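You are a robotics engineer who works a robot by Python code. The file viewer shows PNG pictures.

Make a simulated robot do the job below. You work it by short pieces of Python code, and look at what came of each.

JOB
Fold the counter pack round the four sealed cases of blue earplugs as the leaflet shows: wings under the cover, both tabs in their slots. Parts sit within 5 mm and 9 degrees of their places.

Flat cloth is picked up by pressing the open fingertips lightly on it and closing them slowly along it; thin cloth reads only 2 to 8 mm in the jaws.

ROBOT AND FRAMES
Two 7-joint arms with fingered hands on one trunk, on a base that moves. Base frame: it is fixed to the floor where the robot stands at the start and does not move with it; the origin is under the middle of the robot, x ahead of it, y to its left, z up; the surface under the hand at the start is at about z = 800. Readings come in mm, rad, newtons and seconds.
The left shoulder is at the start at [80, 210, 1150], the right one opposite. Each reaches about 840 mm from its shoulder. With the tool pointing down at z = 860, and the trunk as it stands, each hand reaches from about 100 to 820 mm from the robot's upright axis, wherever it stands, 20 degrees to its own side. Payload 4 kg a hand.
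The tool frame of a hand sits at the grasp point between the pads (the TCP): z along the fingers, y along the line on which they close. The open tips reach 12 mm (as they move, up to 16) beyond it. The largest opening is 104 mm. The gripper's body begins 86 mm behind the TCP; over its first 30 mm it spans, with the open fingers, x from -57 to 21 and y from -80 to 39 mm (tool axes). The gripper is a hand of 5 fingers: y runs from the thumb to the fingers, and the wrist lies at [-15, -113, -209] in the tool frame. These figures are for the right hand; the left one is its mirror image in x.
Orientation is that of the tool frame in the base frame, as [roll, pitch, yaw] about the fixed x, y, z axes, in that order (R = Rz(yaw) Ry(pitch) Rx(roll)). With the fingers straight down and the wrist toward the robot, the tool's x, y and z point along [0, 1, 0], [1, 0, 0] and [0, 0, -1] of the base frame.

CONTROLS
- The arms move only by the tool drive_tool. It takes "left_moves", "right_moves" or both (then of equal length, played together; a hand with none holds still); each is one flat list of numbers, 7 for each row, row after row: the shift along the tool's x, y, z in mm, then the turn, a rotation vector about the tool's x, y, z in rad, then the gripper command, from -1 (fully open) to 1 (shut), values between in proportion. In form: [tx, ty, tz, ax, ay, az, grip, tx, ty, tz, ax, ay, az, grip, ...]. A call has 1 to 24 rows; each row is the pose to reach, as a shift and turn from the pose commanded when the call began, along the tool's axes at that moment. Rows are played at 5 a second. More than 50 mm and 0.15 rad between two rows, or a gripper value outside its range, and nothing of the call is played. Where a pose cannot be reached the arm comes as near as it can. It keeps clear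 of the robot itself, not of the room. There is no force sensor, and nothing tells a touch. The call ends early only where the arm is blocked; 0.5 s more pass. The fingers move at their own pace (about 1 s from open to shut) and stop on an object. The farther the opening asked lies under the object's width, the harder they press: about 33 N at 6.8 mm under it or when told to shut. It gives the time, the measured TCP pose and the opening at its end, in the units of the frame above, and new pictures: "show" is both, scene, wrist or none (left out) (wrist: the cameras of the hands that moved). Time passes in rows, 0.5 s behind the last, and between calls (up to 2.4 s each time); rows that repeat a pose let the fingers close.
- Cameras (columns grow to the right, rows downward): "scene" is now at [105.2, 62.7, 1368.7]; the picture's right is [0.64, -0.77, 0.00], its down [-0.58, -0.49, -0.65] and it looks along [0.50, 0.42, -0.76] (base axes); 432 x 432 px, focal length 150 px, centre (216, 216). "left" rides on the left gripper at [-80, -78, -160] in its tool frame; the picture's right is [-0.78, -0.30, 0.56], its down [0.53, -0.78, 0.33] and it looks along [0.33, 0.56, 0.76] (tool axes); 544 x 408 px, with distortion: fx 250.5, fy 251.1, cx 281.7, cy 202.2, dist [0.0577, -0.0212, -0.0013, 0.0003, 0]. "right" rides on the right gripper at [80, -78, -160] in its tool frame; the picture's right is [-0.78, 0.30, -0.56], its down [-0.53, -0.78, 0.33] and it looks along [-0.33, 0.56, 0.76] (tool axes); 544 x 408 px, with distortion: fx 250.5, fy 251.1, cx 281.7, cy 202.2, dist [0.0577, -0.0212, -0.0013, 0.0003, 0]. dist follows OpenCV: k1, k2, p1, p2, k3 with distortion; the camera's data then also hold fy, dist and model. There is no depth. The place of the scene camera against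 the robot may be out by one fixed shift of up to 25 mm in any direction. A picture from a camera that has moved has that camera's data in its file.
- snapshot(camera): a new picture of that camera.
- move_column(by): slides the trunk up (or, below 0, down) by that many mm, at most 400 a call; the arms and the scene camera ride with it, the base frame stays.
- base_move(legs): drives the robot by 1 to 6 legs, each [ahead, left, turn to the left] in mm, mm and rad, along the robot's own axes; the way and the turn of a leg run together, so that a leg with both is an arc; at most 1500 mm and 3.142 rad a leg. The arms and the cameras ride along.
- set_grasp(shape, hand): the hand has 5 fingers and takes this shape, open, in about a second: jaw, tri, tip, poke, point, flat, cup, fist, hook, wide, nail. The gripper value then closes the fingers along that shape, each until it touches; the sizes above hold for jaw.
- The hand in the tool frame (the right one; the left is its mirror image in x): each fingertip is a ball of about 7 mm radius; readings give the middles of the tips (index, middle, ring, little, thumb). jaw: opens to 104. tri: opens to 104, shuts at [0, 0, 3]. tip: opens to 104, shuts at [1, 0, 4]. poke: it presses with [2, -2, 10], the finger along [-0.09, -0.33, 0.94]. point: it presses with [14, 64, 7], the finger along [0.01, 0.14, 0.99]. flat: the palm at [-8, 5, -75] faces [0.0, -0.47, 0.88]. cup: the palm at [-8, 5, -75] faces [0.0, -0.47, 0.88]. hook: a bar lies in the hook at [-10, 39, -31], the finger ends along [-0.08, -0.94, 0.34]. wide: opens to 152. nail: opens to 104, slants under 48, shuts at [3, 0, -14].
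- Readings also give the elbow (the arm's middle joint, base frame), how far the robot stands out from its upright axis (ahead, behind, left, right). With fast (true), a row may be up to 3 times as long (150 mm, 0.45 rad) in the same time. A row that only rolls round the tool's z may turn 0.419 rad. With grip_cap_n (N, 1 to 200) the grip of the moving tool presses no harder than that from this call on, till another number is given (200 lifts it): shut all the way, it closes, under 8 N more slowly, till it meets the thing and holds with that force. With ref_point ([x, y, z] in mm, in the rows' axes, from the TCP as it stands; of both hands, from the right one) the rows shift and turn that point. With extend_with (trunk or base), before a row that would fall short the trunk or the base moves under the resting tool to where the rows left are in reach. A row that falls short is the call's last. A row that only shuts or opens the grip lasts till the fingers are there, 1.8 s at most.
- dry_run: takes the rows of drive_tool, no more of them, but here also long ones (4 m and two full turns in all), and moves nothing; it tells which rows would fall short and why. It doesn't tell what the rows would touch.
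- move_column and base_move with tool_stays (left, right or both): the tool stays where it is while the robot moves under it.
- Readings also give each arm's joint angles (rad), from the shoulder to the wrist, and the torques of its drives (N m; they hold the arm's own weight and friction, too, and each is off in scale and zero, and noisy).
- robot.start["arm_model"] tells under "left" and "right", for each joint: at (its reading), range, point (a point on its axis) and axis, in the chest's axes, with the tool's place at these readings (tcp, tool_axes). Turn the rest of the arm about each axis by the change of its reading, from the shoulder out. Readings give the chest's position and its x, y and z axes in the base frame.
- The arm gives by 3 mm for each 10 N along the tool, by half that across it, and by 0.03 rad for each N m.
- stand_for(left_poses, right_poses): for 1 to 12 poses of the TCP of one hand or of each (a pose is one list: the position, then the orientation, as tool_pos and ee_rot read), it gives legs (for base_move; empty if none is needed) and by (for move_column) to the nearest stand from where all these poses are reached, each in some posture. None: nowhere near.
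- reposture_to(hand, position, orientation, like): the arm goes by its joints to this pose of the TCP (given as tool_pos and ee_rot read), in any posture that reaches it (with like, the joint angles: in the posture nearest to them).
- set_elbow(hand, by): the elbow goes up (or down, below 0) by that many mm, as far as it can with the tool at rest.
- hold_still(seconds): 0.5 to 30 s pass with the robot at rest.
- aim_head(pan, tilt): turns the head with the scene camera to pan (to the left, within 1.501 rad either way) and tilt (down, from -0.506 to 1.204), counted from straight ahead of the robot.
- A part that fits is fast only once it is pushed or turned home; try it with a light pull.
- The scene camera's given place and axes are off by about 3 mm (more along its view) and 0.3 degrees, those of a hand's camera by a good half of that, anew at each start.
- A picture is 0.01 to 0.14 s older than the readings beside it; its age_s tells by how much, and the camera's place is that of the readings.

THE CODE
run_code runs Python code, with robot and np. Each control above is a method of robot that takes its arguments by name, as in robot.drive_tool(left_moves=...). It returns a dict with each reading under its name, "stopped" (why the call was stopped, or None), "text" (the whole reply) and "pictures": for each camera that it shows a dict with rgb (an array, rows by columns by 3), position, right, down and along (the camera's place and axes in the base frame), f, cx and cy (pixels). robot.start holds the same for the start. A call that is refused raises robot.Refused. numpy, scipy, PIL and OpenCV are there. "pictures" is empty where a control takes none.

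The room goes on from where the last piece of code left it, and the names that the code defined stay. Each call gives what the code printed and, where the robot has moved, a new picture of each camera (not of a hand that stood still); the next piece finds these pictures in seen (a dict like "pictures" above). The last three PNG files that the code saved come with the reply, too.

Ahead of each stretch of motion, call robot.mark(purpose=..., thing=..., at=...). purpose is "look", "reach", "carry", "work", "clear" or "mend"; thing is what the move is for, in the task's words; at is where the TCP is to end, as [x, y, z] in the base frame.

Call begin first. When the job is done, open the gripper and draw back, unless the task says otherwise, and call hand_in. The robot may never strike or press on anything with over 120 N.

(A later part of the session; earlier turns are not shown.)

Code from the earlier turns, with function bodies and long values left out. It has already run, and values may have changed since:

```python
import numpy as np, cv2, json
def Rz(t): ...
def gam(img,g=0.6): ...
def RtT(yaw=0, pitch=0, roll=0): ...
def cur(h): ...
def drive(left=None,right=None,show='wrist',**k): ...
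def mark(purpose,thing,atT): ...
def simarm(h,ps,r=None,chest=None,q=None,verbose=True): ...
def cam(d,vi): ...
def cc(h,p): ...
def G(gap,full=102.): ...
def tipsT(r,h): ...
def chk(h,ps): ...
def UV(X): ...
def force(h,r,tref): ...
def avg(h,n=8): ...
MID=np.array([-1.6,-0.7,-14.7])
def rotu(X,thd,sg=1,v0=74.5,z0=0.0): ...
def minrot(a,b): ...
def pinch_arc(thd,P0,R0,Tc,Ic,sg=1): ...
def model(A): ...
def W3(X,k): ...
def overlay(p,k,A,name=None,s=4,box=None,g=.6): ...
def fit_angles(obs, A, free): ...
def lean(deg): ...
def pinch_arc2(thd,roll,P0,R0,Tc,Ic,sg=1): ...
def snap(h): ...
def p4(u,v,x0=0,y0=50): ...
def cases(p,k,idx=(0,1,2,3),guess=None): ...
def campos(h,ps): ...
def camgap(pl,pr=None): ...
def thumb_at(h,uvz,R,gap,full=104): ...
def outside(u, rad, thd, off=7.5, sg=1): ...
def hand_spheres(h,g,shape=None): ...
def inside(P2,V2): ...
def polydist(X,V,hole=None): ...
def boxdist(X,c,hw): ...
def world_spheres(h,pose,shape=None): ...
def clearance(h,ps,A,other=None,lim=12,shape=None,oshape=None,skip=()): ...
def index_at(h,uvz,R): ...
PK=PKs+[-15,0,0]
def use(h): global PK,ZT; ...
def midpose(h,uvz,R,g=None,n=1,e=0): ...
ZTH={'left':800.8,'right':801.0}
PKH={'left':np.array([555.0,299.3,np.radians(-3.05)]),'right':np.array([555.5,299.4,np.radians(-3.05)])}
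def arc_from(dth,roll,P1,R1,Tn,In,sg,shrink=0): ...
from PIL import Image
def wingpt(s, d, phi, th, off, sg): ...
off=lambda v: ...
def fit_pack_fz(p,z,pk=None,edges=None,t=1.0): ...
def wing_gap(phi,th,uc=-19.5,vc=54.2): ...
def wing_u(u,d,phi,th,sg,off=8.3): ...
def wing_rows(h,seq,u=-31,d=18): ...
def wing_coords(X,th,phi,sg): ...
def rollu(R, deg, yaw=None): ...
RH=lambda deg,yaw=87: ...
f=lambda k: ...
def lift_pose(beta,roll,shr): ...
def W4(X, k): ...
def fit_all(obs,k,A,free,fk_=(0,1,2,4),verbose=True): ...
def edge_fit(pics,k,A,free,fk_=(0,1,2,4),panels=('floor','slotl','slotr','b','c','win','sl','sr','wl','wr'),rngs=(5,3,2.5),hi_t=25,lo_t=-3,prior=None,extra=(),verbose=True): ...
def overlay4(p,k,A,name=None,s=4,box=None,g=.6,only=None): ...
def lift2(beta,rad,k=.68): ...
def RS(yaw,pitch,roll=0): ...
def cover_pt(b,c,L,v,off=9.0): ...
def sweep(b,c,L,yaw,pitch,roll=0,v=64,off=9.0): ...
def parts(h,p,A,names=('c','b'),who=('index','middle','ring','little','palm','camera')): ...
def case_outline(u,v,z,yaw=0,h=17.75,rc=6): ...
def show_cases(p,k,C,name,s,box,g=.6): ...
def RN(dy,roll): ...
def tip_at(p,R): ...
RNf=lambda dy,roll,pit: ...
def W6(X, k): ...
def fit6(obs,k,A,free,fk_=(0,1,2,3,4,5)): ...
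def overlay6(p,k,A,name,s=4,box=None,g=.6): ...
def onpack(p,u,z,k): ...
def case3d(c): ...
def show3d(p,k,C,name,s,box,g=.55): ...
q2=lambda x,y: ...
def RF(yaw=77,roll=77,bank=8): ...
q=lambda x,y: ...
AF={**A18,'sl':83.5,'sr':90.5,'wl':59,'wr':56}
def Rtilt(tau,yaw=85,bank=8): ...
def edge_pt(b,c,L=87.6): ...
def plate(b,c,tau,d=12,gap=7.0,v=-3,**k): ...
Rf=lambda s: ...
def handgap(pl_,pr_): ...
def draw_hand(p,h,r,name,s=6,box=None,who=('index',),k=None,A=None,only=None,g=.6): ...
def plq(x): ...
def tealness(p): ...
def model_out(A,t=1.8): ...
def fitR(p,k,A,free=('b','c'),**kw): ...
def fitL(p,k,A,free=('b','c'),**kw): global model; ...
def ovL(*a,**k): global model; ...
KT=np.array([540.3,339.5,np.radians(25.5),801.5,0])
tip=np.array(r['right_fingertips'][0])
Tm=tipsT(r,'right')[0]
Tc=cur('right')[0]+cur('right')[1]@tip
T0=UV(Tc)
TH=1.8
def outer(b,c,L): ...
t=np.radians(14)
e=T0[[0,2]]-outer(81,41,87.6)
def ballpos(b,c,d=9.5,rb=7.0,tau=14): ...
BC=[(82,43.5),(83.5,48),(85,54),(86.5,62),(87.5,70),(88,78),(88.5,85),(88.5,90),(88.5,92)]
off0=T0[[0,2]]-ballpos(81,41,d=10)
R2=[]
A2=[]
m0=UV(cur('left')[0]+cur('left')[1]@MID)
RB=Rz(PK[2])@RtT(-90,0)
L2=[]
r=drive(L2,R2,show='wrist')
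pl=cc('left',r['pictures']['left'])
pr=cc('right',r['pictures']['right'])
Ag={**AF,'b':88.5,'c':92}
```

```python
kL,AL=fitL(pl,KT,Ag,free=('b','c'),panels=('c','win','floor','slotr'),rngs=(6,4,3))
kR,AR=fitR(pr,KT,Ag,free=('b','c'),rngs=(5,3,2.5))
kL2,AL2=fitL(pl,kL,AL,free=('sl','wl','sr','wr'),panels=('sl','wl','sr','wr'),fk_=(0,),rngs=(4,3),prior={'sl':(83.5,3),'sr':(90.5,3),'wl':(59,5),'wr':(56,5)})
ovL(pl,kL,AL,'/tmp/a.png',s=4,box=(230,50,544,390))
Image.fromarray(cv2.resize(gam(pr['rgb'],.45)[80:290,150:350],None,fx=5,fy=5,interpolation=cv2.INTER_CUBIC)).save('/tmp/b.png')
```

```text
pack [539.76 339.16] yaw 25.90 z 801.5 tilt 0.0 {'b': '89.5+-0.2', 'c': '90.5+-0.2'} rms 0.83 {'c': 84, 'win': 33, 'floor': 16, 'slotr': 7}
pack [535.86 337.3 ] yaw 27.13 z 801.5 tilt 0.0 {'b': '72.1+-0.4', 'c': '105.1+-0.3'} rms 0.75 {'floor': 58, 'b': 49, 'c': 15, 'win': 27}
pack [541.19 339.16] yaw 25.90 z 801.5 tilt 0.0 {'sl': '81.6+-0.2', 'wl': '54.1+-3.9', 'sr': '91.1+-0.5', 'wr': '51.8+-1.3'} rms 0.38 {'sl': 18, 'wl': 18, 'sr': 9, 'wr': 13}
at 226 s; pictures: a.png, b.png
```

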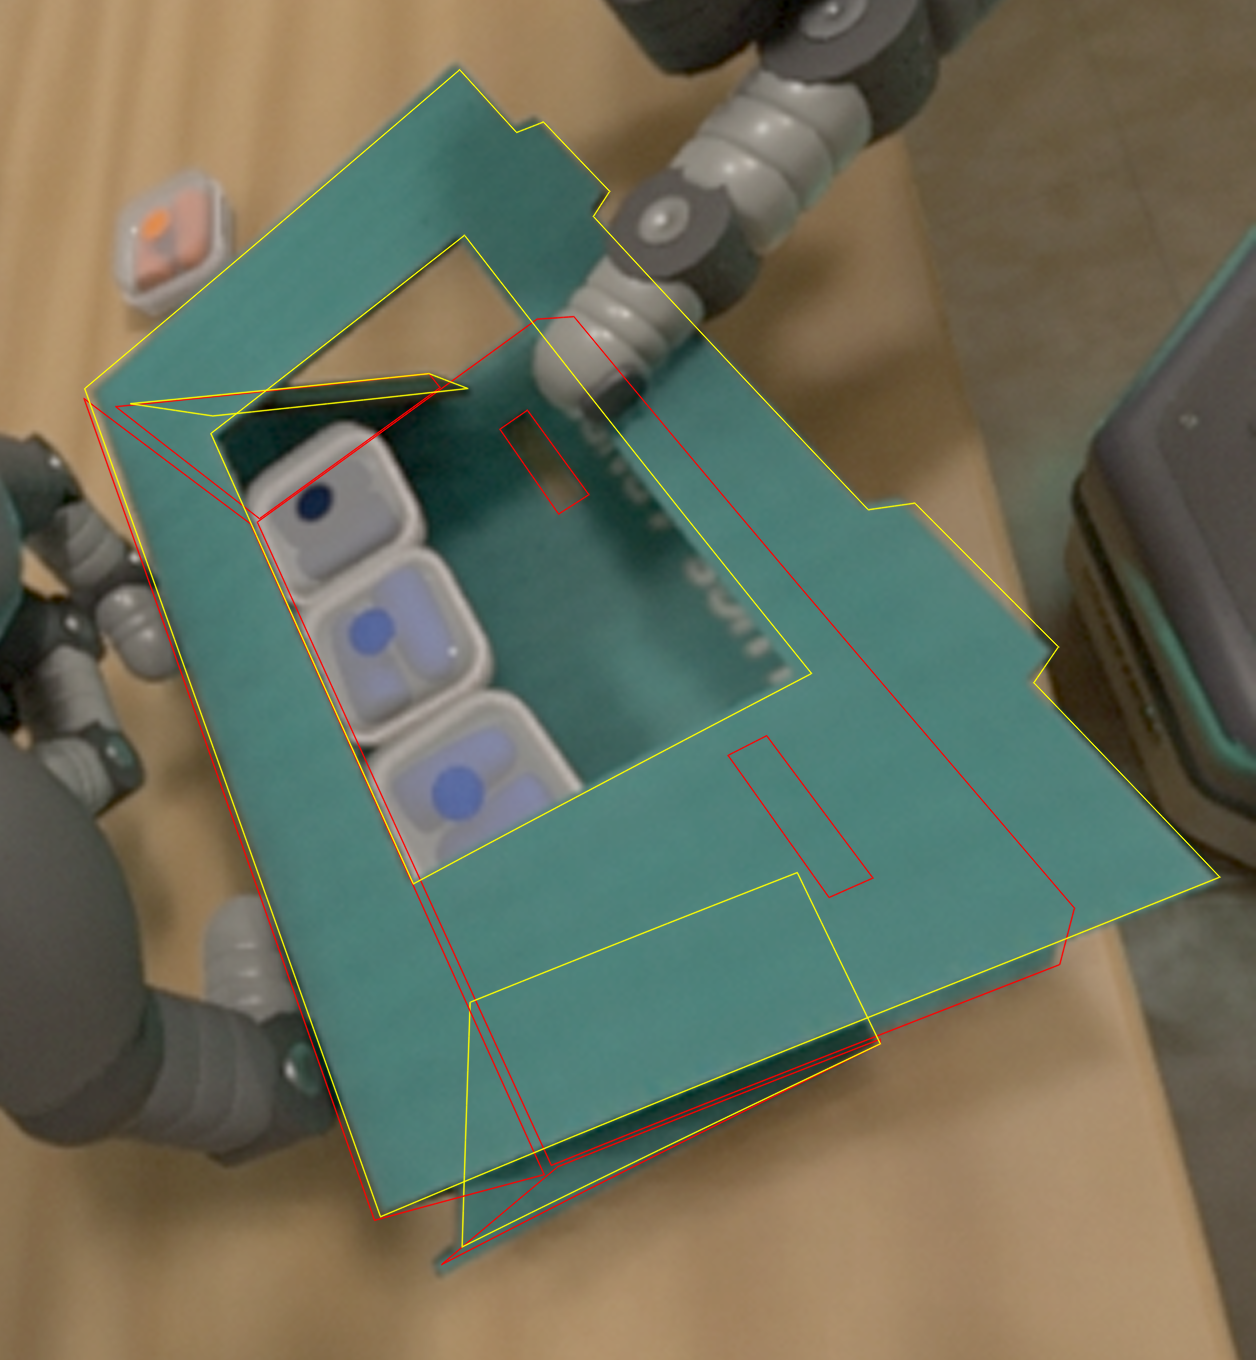

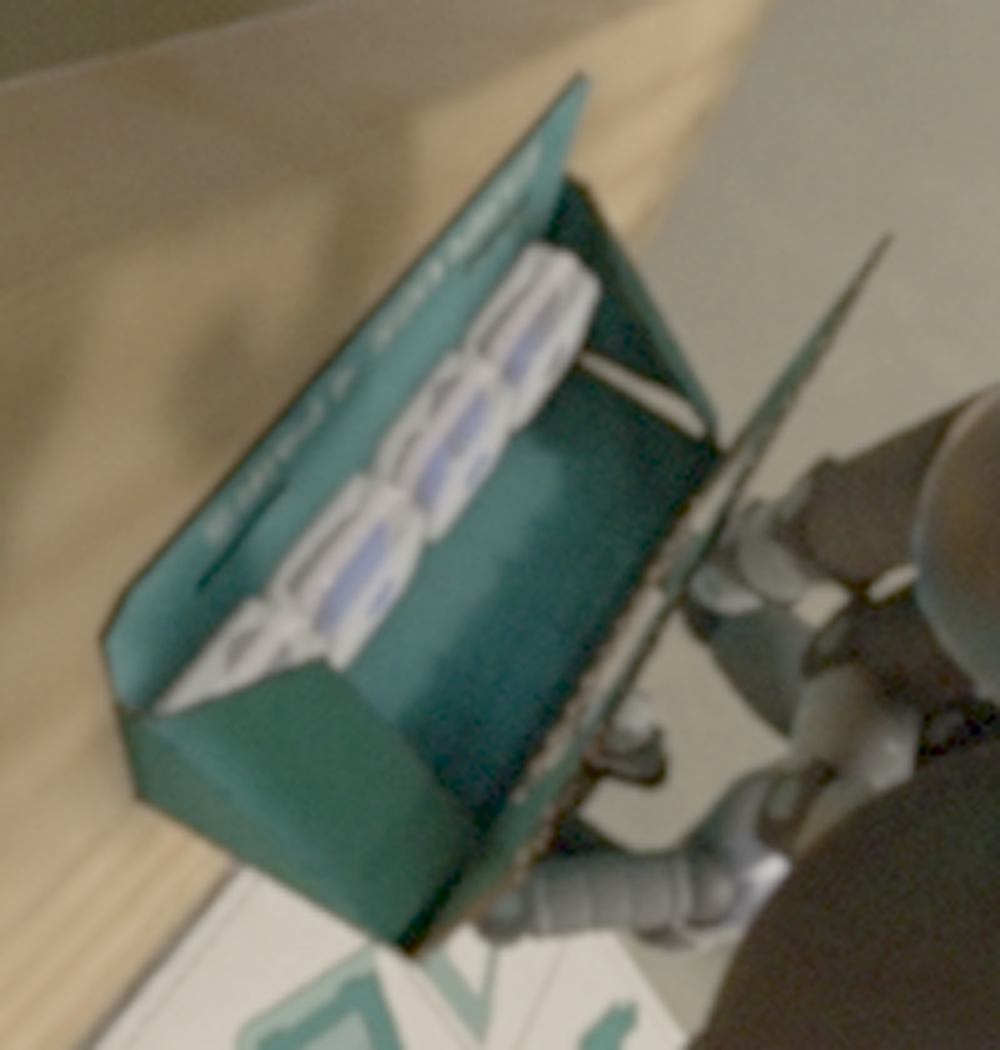

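```python
KT=kL.copy();AF.update(b=89.5,c=90.5,sl=82.5)
PKH['left']=KT[:3].copy()
tip=np.array(r['right_fingertips'][0])
Tm=tipsT(r,'right')[0];Rr=cur('right')[1];Tc=cur('right')[0]+Rr@tip;print('meas-cmd at tip',Tm-Tc)
PKH['right']=KT[:3]-np.r_[(Tm-Tc)[:2],0];ZTH['right']=801.4-(Tm-Tc)[2]*.5;use('right')
T0=UV(Tc);print('tip',T0, ballpos(89.5,90.5,d=12.2))
off0=T0[[0,2]]-ballpos(89.5,90.5,d=12.2)
BC=[(89.5,92.5),(89.5,97),(89.5,103),(89.5,109),(89.5,115),(89.5,120),(89.5,123)]
R3=[];A3=[]
for i,(b,c) in enumerate(BC):
    P=ballpos(b,c,d=12.2)+off0*[1,1-.5*(i+1)/len(BC)];R3.append(tip_at((P[0],T0[1],P[1]),Rr));A3.append({**AF,'b':b,'c':c});print(b,c,P.round(1))
use('left')
m0=UV(cur('left')[0]+cur('left')[1]@MID);print(m0)
RB=Rz(PK[2])@RtT(-90,0)
L3=[midpose('left',m0*(1-s)+np.array([10.5,2,46.])*s,RB,G(46,104))[:3] for s in (.45,.85,1,1,1,1,1)]
chk('left',L3);chk('right',R3)
clearance('left',L3[-1:],A3[-1:],other=R3[-1:])
use('right');clearance('right',R3,A3,other=L3,skip=('c',))
o=simarm('right',R3)
t0R=np.array(r['right_joint torques']);t0L=np.array(r['left_joint torques'])
```

```text
meas-cmd at tip [-0.96 -1.03  1.7 ]
tip [-72.51  -3.7   72.66] [-73.13  73.8 ]
89.5 92.5 [-72.5  70.2]
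89.5 97 [-72.2  64.5]
89.5 103 [-71.2  57. ]
89.5 109 [-69.3  49.7]
89.5 115 [-66.7  42.6]
89.5 120 [-63.9  36.9]
89.5 123 [-62.   33.7]
[16.24  4.02 46.  ]
left 7 rows, max step 2.7 mm 0.007 rad
right 7 rows, max step 7.6 mm 0.000 rad
left 0 b/index -0, c/index -0
right 0 q [-1.01  0.    0.28  1.9   0.26 -0.64 -1.78] err 0.0 elb [ 159. -120.  849.] wr [346.  85. 964.]
right 1 q [-1.01 -0.01  0.28  1.88  0.26 -0.62 -1.78] err 0.0 elb [ 158. -122.  849.] wr [346.  85. 958.]
right 2 q [-1.01 -0.01  0.28  1.86  0.27 -0.6  -1.79] err 0.0 elb [ 157. -124.  849.] wr [347.  86. 951.]
right 3 q [-1.01 -0.02  0.28  1.84  0.29 -0.57 -1.81] err 0.0 elb [ 157. -125.  849.] wr [349.  86. 943.]
right 4 q [-1.01 -0.02  0.28  1.81  0.31 -0.55 -1.83] err 0.0 elb [ 157. -125.  849.] wr [351.  88. 936.]
right 5 q [-1.01 -0.01  0.29  1.79  0.32 -0.53 -1.85] err 0.0 elb [ 157. -124.  849.] wr [353.  89. 931.]
right 6 q [-1.01 -0.01  0.29  1.78  0.33 -0.52 -1.86] err 0.0 elb [ 157. -123.  849.] wr [355.  90. 927.]
at 226 s; pictures: none, as the robot has not moved
```

```python
mark('work','cover of the counter pack',R3[-1][0])
r=drive(L3,R3,show='wrist')
pl=cc('left',r['pictures']['left']);pr=cc('right',r['pictures']['right'])
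use('left');print(r['right_fingertips'][0],UV(tipsT(r,'right'))[0].round(1),UV(tipsT(r,'left'))[[0,4]].round(1))
print('F',force('right',r,t0R).round(1),force('left',r,t0L).round(1))
Ag={**AF,'b':89.5,'c':123,'wl':80,'wr':80}
ovL(pl,KT,Ag,'/tmp/a.png',s=4,box=(230,50,544,390))
Image.fromarray(cv2.resize(gam(pr['rgb'],.45)[80:290,170:370],None,fx=5,fy=5,interpolation=cv2.INTER_CUBIC)).save('/tmp/b.png')
```

```text
t 228.5 stopped None
left T [551.45 344.86 833.3 ] meas-cmd [ 1.37 -0.75  0.6 ] rot [-4.06  4.7   1.23] gap 45.8 elbowT [231. 549. 991.] q [ 0.99  1.03 -1.34  1.45  1.5  -1.28 -0.89]
right T [505.27 252.67 842.8 ] meas-cmd [ 0.71 -2.47 -0.03] rot [2.61 2.88 6.67] gap 91.2 elbowT [ 154. -124.  850.] q [-1.   -0.02  0.28  1.79  0.36 -0.52 -1.88]
[0.5, 59.5, 1.4] [-62.5  -4.2  32.5] [[ 11.6 -30.   44.6]
 [ 11.9  31.2  47.4]]
F [ 1.7  1.5 -1. ] [ 0.2  0.3 -0. ]
at 229 s; pictures: scene, right, left, a.png, b.png
```

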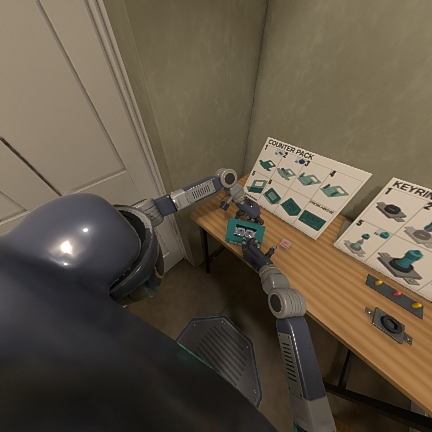

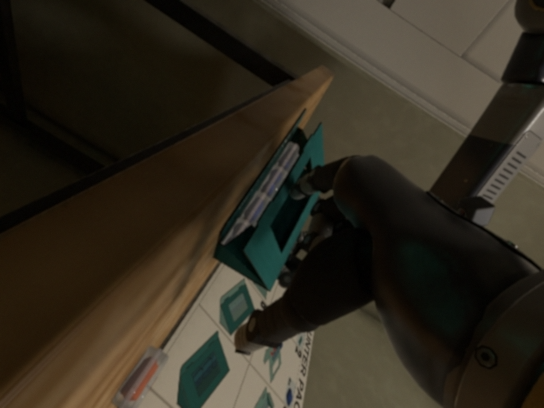

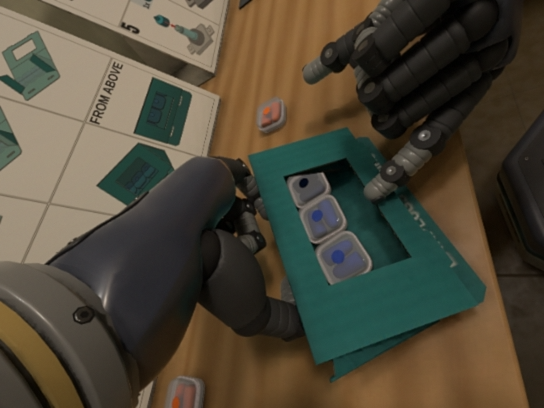

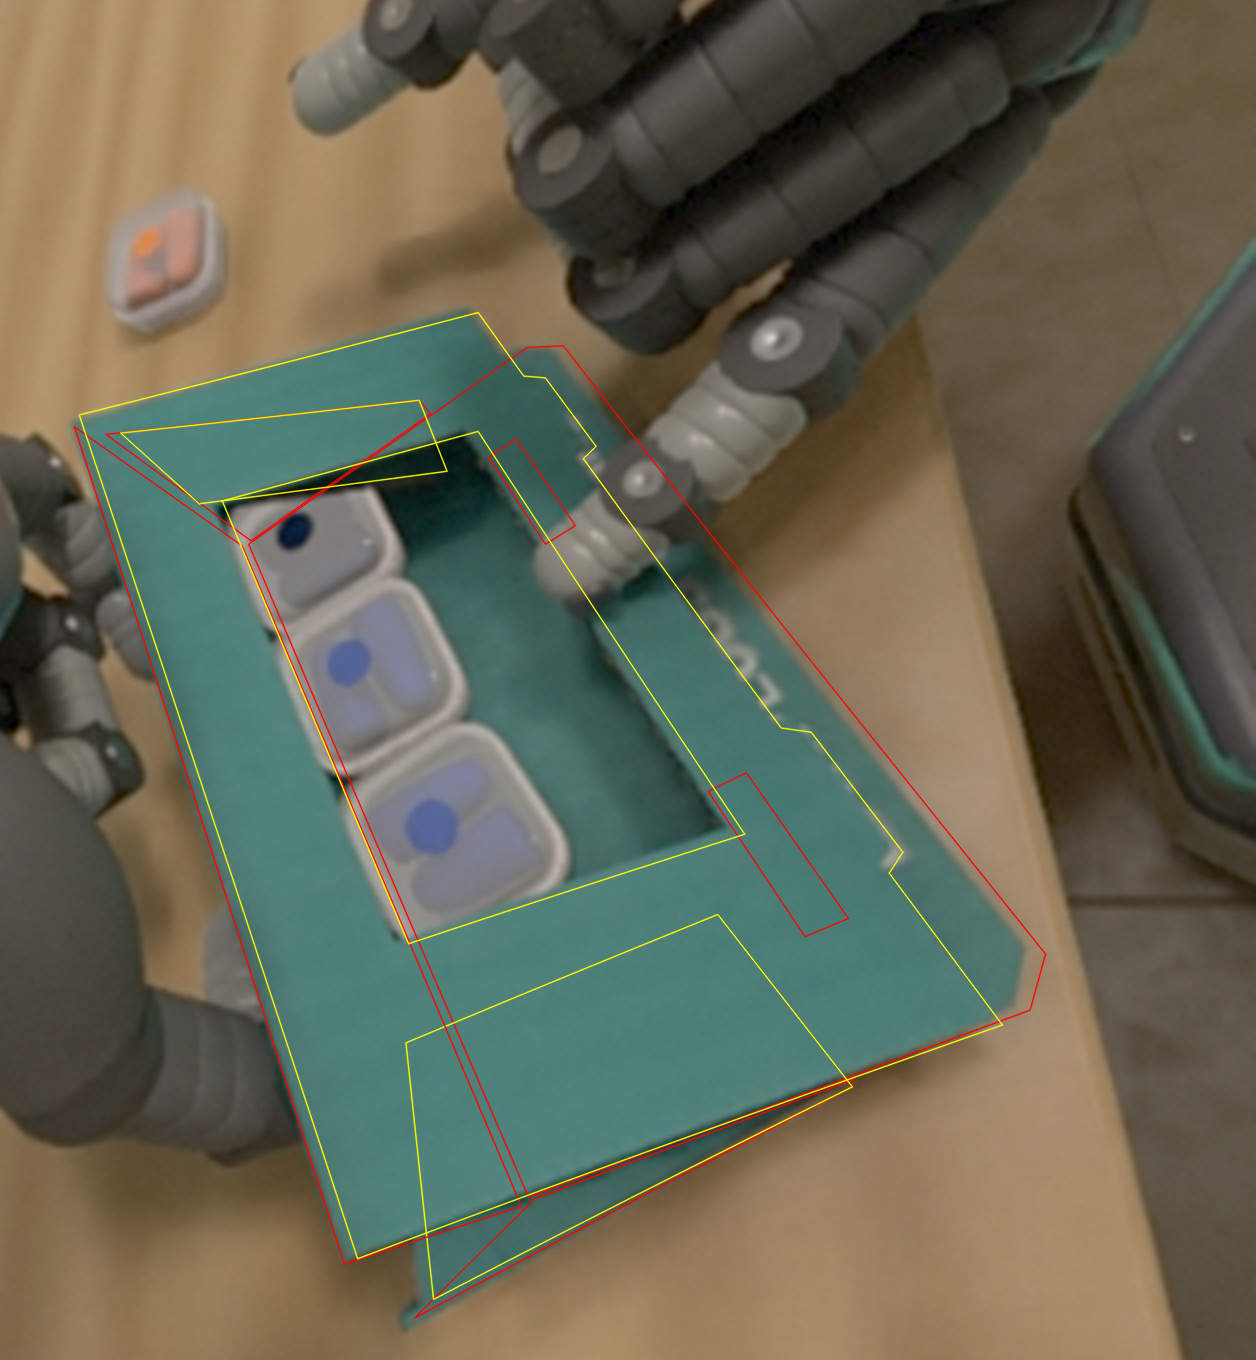

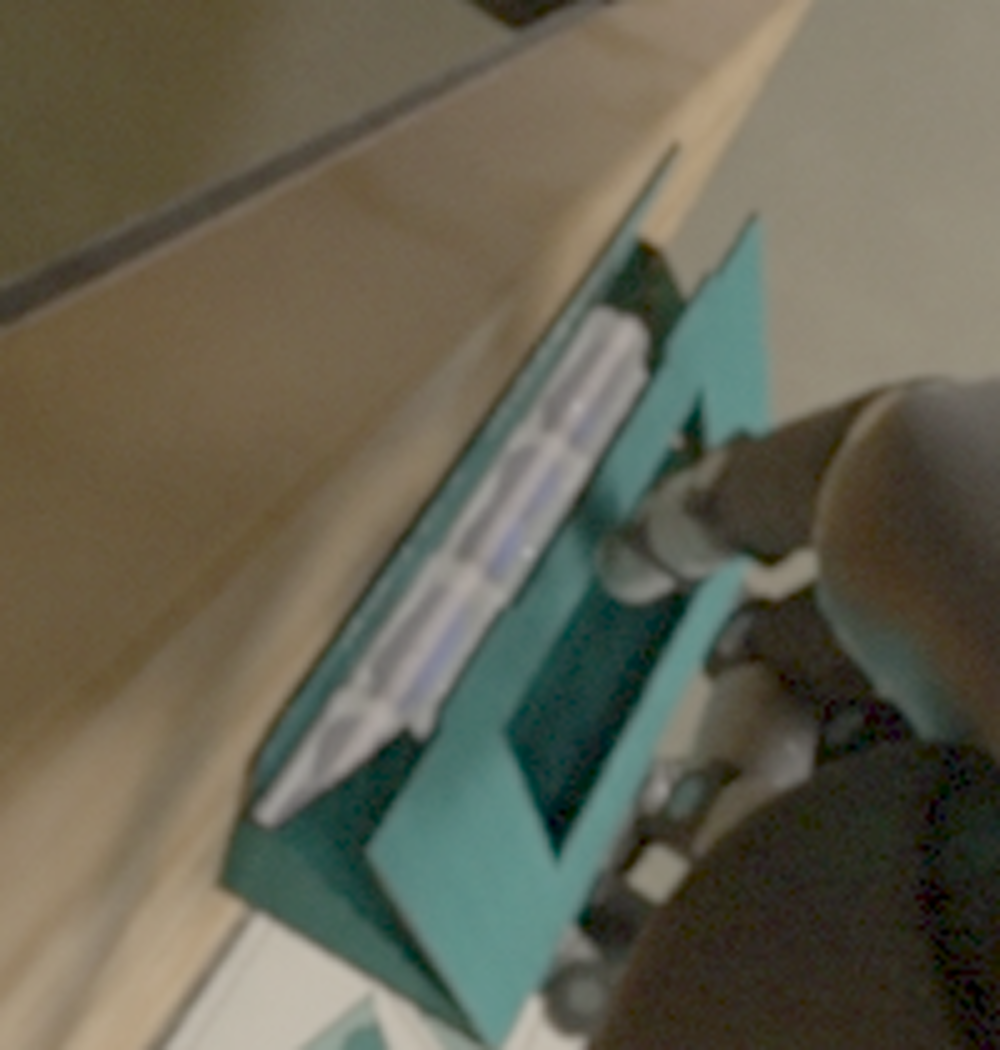

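```python
kg=KT.copy();kg[:2]+=Rz(kg[2])[:2,:2]@[2.5,0]
kL,AL=fitL(pl,kg,Ag,free=('b','c'),panels=('c','floor'),rngs=(5,3,2.5))
kL2,AL2=fitL(pl,kL,AL,free=('sl',),panels=('sl',),fk_=(3,),rngs=(4,3))
AL['sl']=AL2['sl']
ovL(pl,kL,AL,'/tmp/a.png',s=4,box=(230,90,544,390),g=.8)
kR,AR=fitR(pr,kL,AL,free=('b','c'),panels=('c','floor','b'),rngs=(4,3,2.5))
overlay4(pr,kL,AL,'/tmp/b.png',s=5,box=(170,90,370,300),g=.45)
print(r['right_fingertips'], UV(tipsT(r,'right')).round(1))
im=cv2.resize(pl['rgb'][110:390,240:500],None,fx=5,fy=5,interpolation=cv2.INTER_CUBIC).astype(float);im=np.clip((im-10)*2.0,0,255).astype(np.uint8);Image.fromarray(im).save('/tmp/c.png')
```

```text
pack [541.55 339.91] yaw 26.14 z 801.5 tilt 0.0 {'b': '89.4+-0.1', 'c': '121.6+-0.2'} rms 0.39 {'c': 66, 'floor': 37}
pack [541.55 339.91] yaw 26.14 z 819.8 tilt 0.0 {'sl': '81.3+-0.1'} rms 0.42 {'sl': 18}
pack [538.99 339.9 ] yaw 25.70 z 801.5 tilt 0.0 {'b': '88.7+-0.9', 'c': '121.8+-0.9'} rms 0.75 {'c': 51, 'floor': 75, 'b': 29}
[[0.5, 59.5, 1.4], [-8.7, -3.3, -46.6], [-25.2, -6.9, -54.7], [-35.9, -7.9, -62.1], [0.4, -59.6, 2.0]] [[ -62.5   -4.2   32.5]
 [-111.3  -59.5   62.4]
 [-114.9  -60.3   80.8]
 [-119.1  -59.2   93.1]
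 [ -72.2 -121.8   48.6]]
at 229 s; pictures: a.png, b.png, c.png
```

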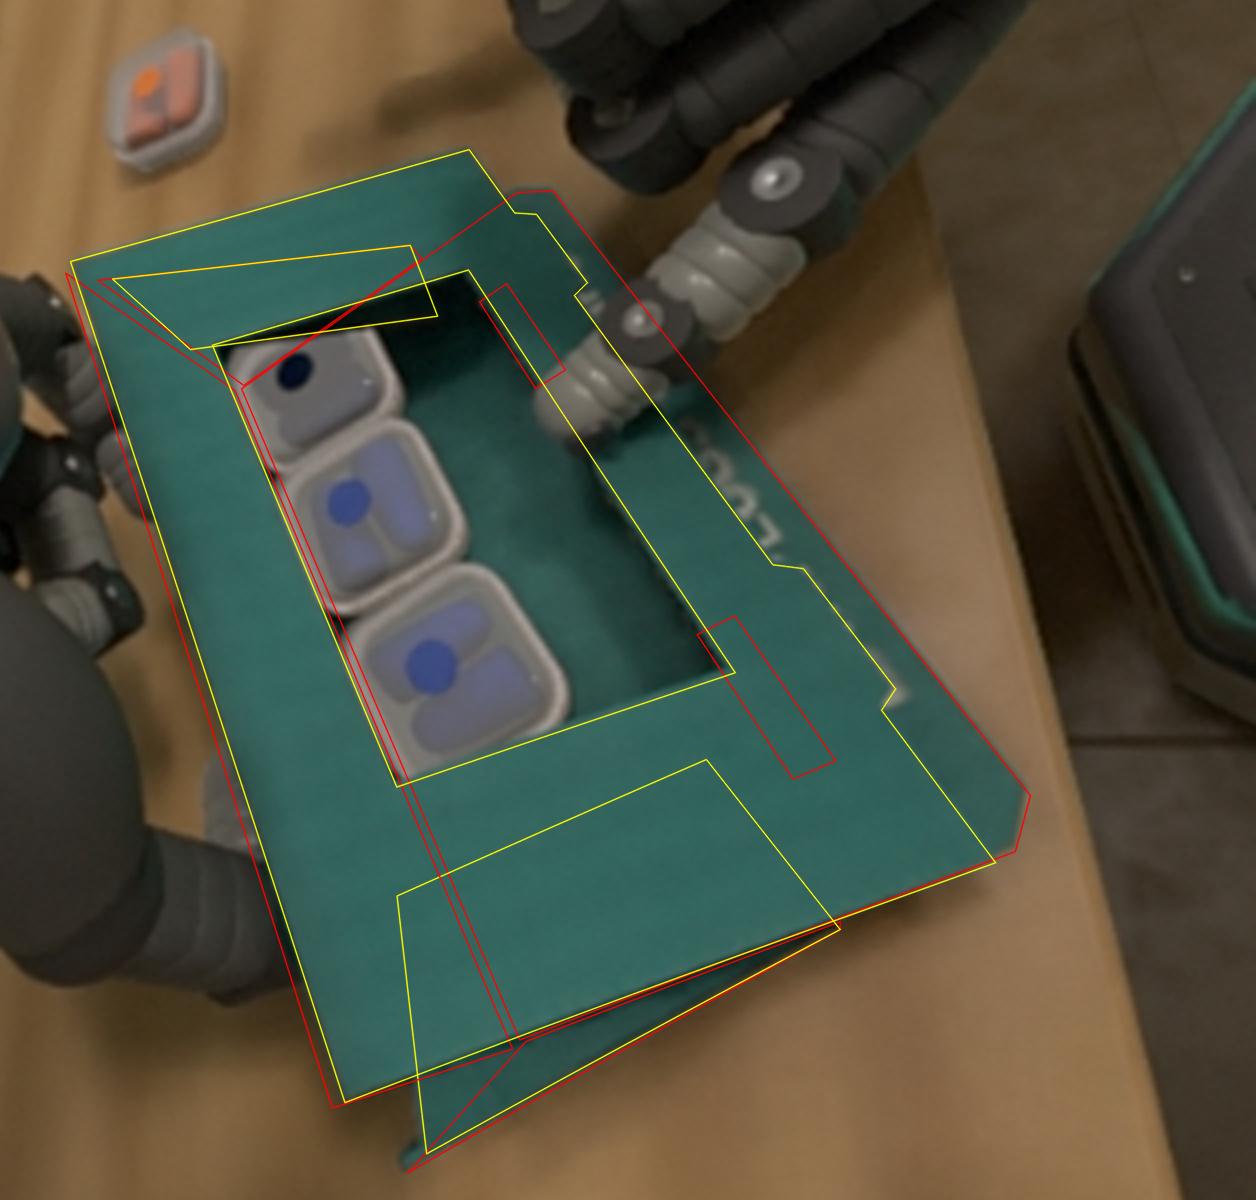

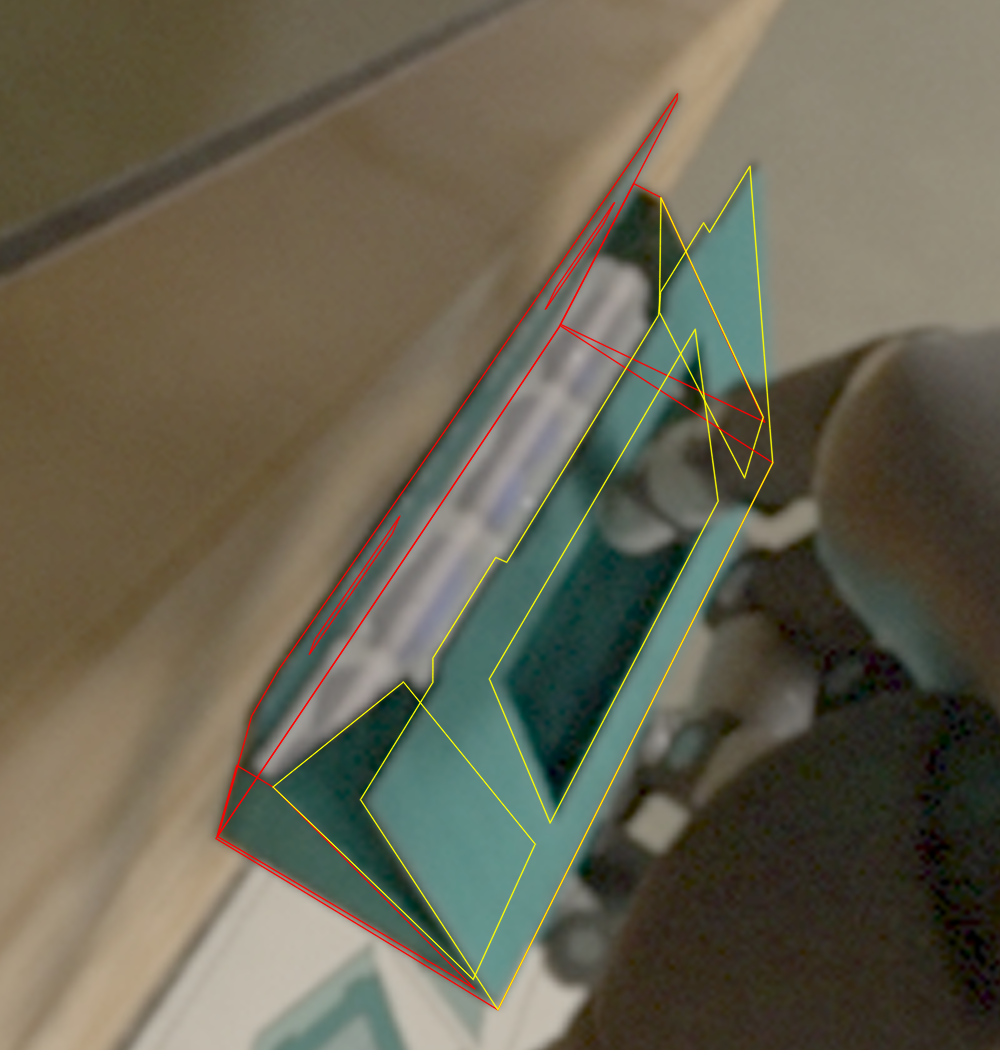

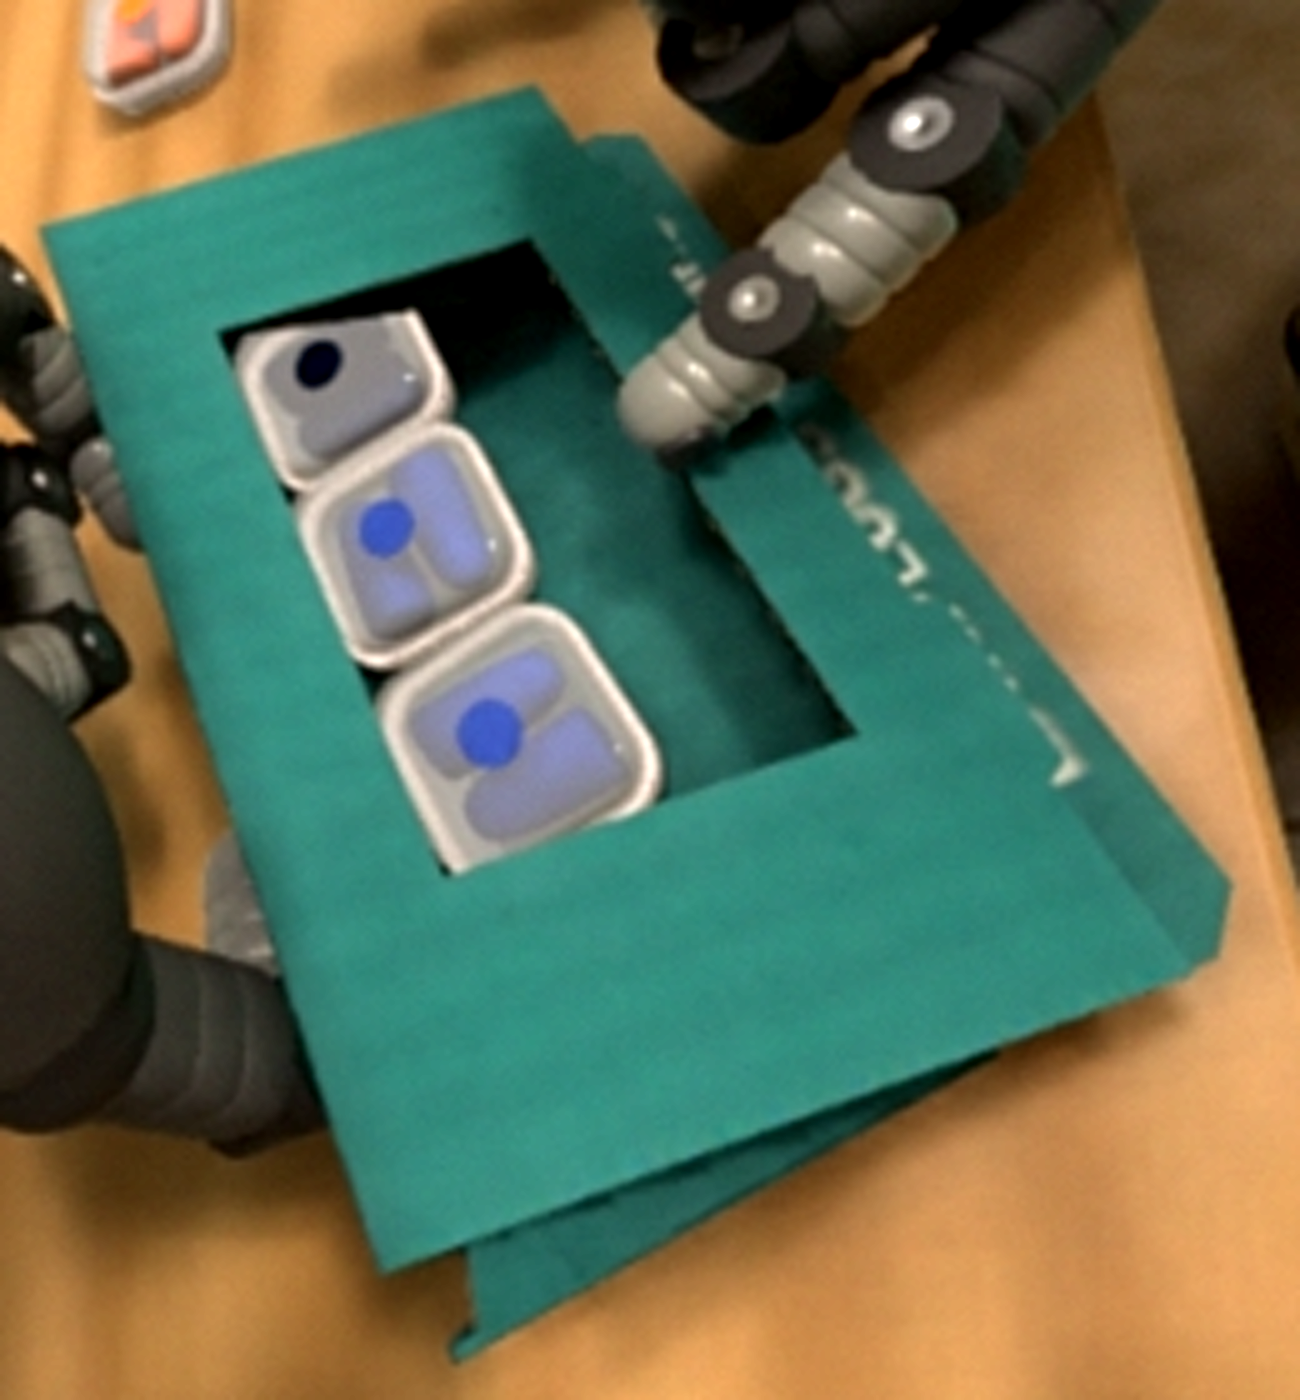

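```python
KT=kL.copy();AF.update(b=89.4,c=121.6,sl=81.3,wl=78,wr=78)
PKH['left']=KT[:3].copy()
tip=np.array(r['right_fingertips'][0])
Tm=tipsT(r,'right')[0];Rr=cur('right')[1];Tc=cur('right')[0]+Rr@tip;print('meas-cmd at tip',Tm-Tc)
PKH['right']=KT[:3]-np.r_[(Tm-Tc)[:2],0];ZTH['right']=801.4-(Tm-Tc)[2];use('right')
T0=UV(Tc);print('tip',T0, ballpos(89.4,121.6,d=12.2))
off0=T0[[0,2]]-ballpos(89.4,121.6,d=12.2)
BC=[(89.4,125),(89.3,129),(89.2,132.5),(89.2,135),(89.2,136.5),(89.2,137.5)]
R4=[];A4=[]
for i,(b,c) in enumerate(BC):
    P=ballpos(b,c,d=12.2)+off0;R4.append(tip_at((P[0],T0[1],P[1]),Rr));A4.append({**AF,'b':b,'c':min(c,135.5)});print(b,c,P.round(1),edge_pt(b,c,91.3).round(1),edge_pt(b,c).round(1))
chk('right',R4)
clearance('right',R4,A4,skip=('c',),lim=20)
X,rad,nm=world_spheres('right',R4[-1]);print([(n,x.round()) for n,x in zip(nm,X) if n=='camera'])
```

```text
meas-cmd at tip [ 0.32 -2.58  0.17]
tip [-64.42  -3.86  32.48] [-63.52  35.91]
89.4 125 [-62.2  28.8] [-74.7  13.4] [-71.6  15.5]
89.3 129 [-59.2  24.7] [-70.9   8.4] [-68.   10.7]
89.2 132.5 [-56.4  21.3] [-67.3   4.3] [-64.5   6.7]
89.2 135 [-54.3  18.9] [-64.6   1.3] [-61.9   3.9]
89.2 136.5 [-53.   17.5] [-62.9  -0.3] [-60.3   2.3]
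89.2 137.5 [-52.1  16.6] [-61.7  -1.5] [-59.2   1.2]
right 6 rows, max step 5.0 mm 0.000 rad
right 0 cases/index 19
right 1 cases/index 14, table/index 17
right 2 cases/index 11, table/index 13
right 3 cases/index 8, table/index 11
right 4 cases/index 7, table/index 10
right 5 cases/index 6, table/index 9
[('camera', array([372., 110., 802.])), ('camera', array([374., 114., 817.])), ('camera', array([377., 117., 831.])), ('camera', array([380., 121., 845.]))]
at 229 s; pictures: none, as the robot has not moved
```

```python
t1R=np.array(r['right_joint torques'])
mark('work','tabs of the cover into their slots',R4[-1][0])
r=drive(None,R4,show='wrist')
pl=snap('left');pr=cc('right',r['pictures']['right'])
use('left');print(r['right_fingertips'][0],UV(tipsT(r,'right'))[0].round(1),UV(tipsT(r,'left'))[[0,4]].round(1))
print('F',force('right',r,t1R).round(1),force('left',r,t0L).round(1))
Ag={**AF,'b':89.2,'c':135,'wl':92,'wr':90}
kL,AL=fitL(pl,KT,Ag,free=('b','c'),panels=('c','floor'),rngs=(5,3,2.5))
ovL(pl,kL,AL,'/tmp/a.png',s=4,box=(230,90,544,390),g=.8)
im=cv2.resize(pl['rgb'][110:390,240:500],None,fx=5,fy=5,interpolation=cv2.INTER_CUBIC).astype(float);im=np.clip((im-10)*2.0,0,255).astype(np.uint8);Image.fromarray(im).save('/tmp/c.png')
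Image.fromarray(cv2.resize(gam(pr['rgb'],.45)[90:300,180:380],None,fx=5,fy=5,interpolation=cv2.INTER_CUBIC)).save('/tmp/b.png')
```

```text
t 231.2 stopped None
right T [514.71 258.71 828.8 ] meas-cmd [-0.92 -1.87  1.81] rot [6.21 2.32 4.36] gap 91.2 elbowT [ 158. -120.  851.] q [-0.99  0.    0.29  1.71  0.43 -0.48 -1.97]
[-0.2, 49.3, 5.7] [-49.8 -13.1  19.6] [[  9.6 -29.9  44.6]
 [ 10.1  31.3  47.3]]
F [-0.8 -0.1  1.8] [0.3 0.3 0.3]
pack [541.78 339.56] yaw 26.16 z 801.5 tilt 0.0 {'b': '89.0+-0.1', 'c': '135.8+-0.2'} rms 0.42 {'c': 60, 'floor': 33}
at 232 s; pictures: scene, right, a.png, c.png, b.png
```

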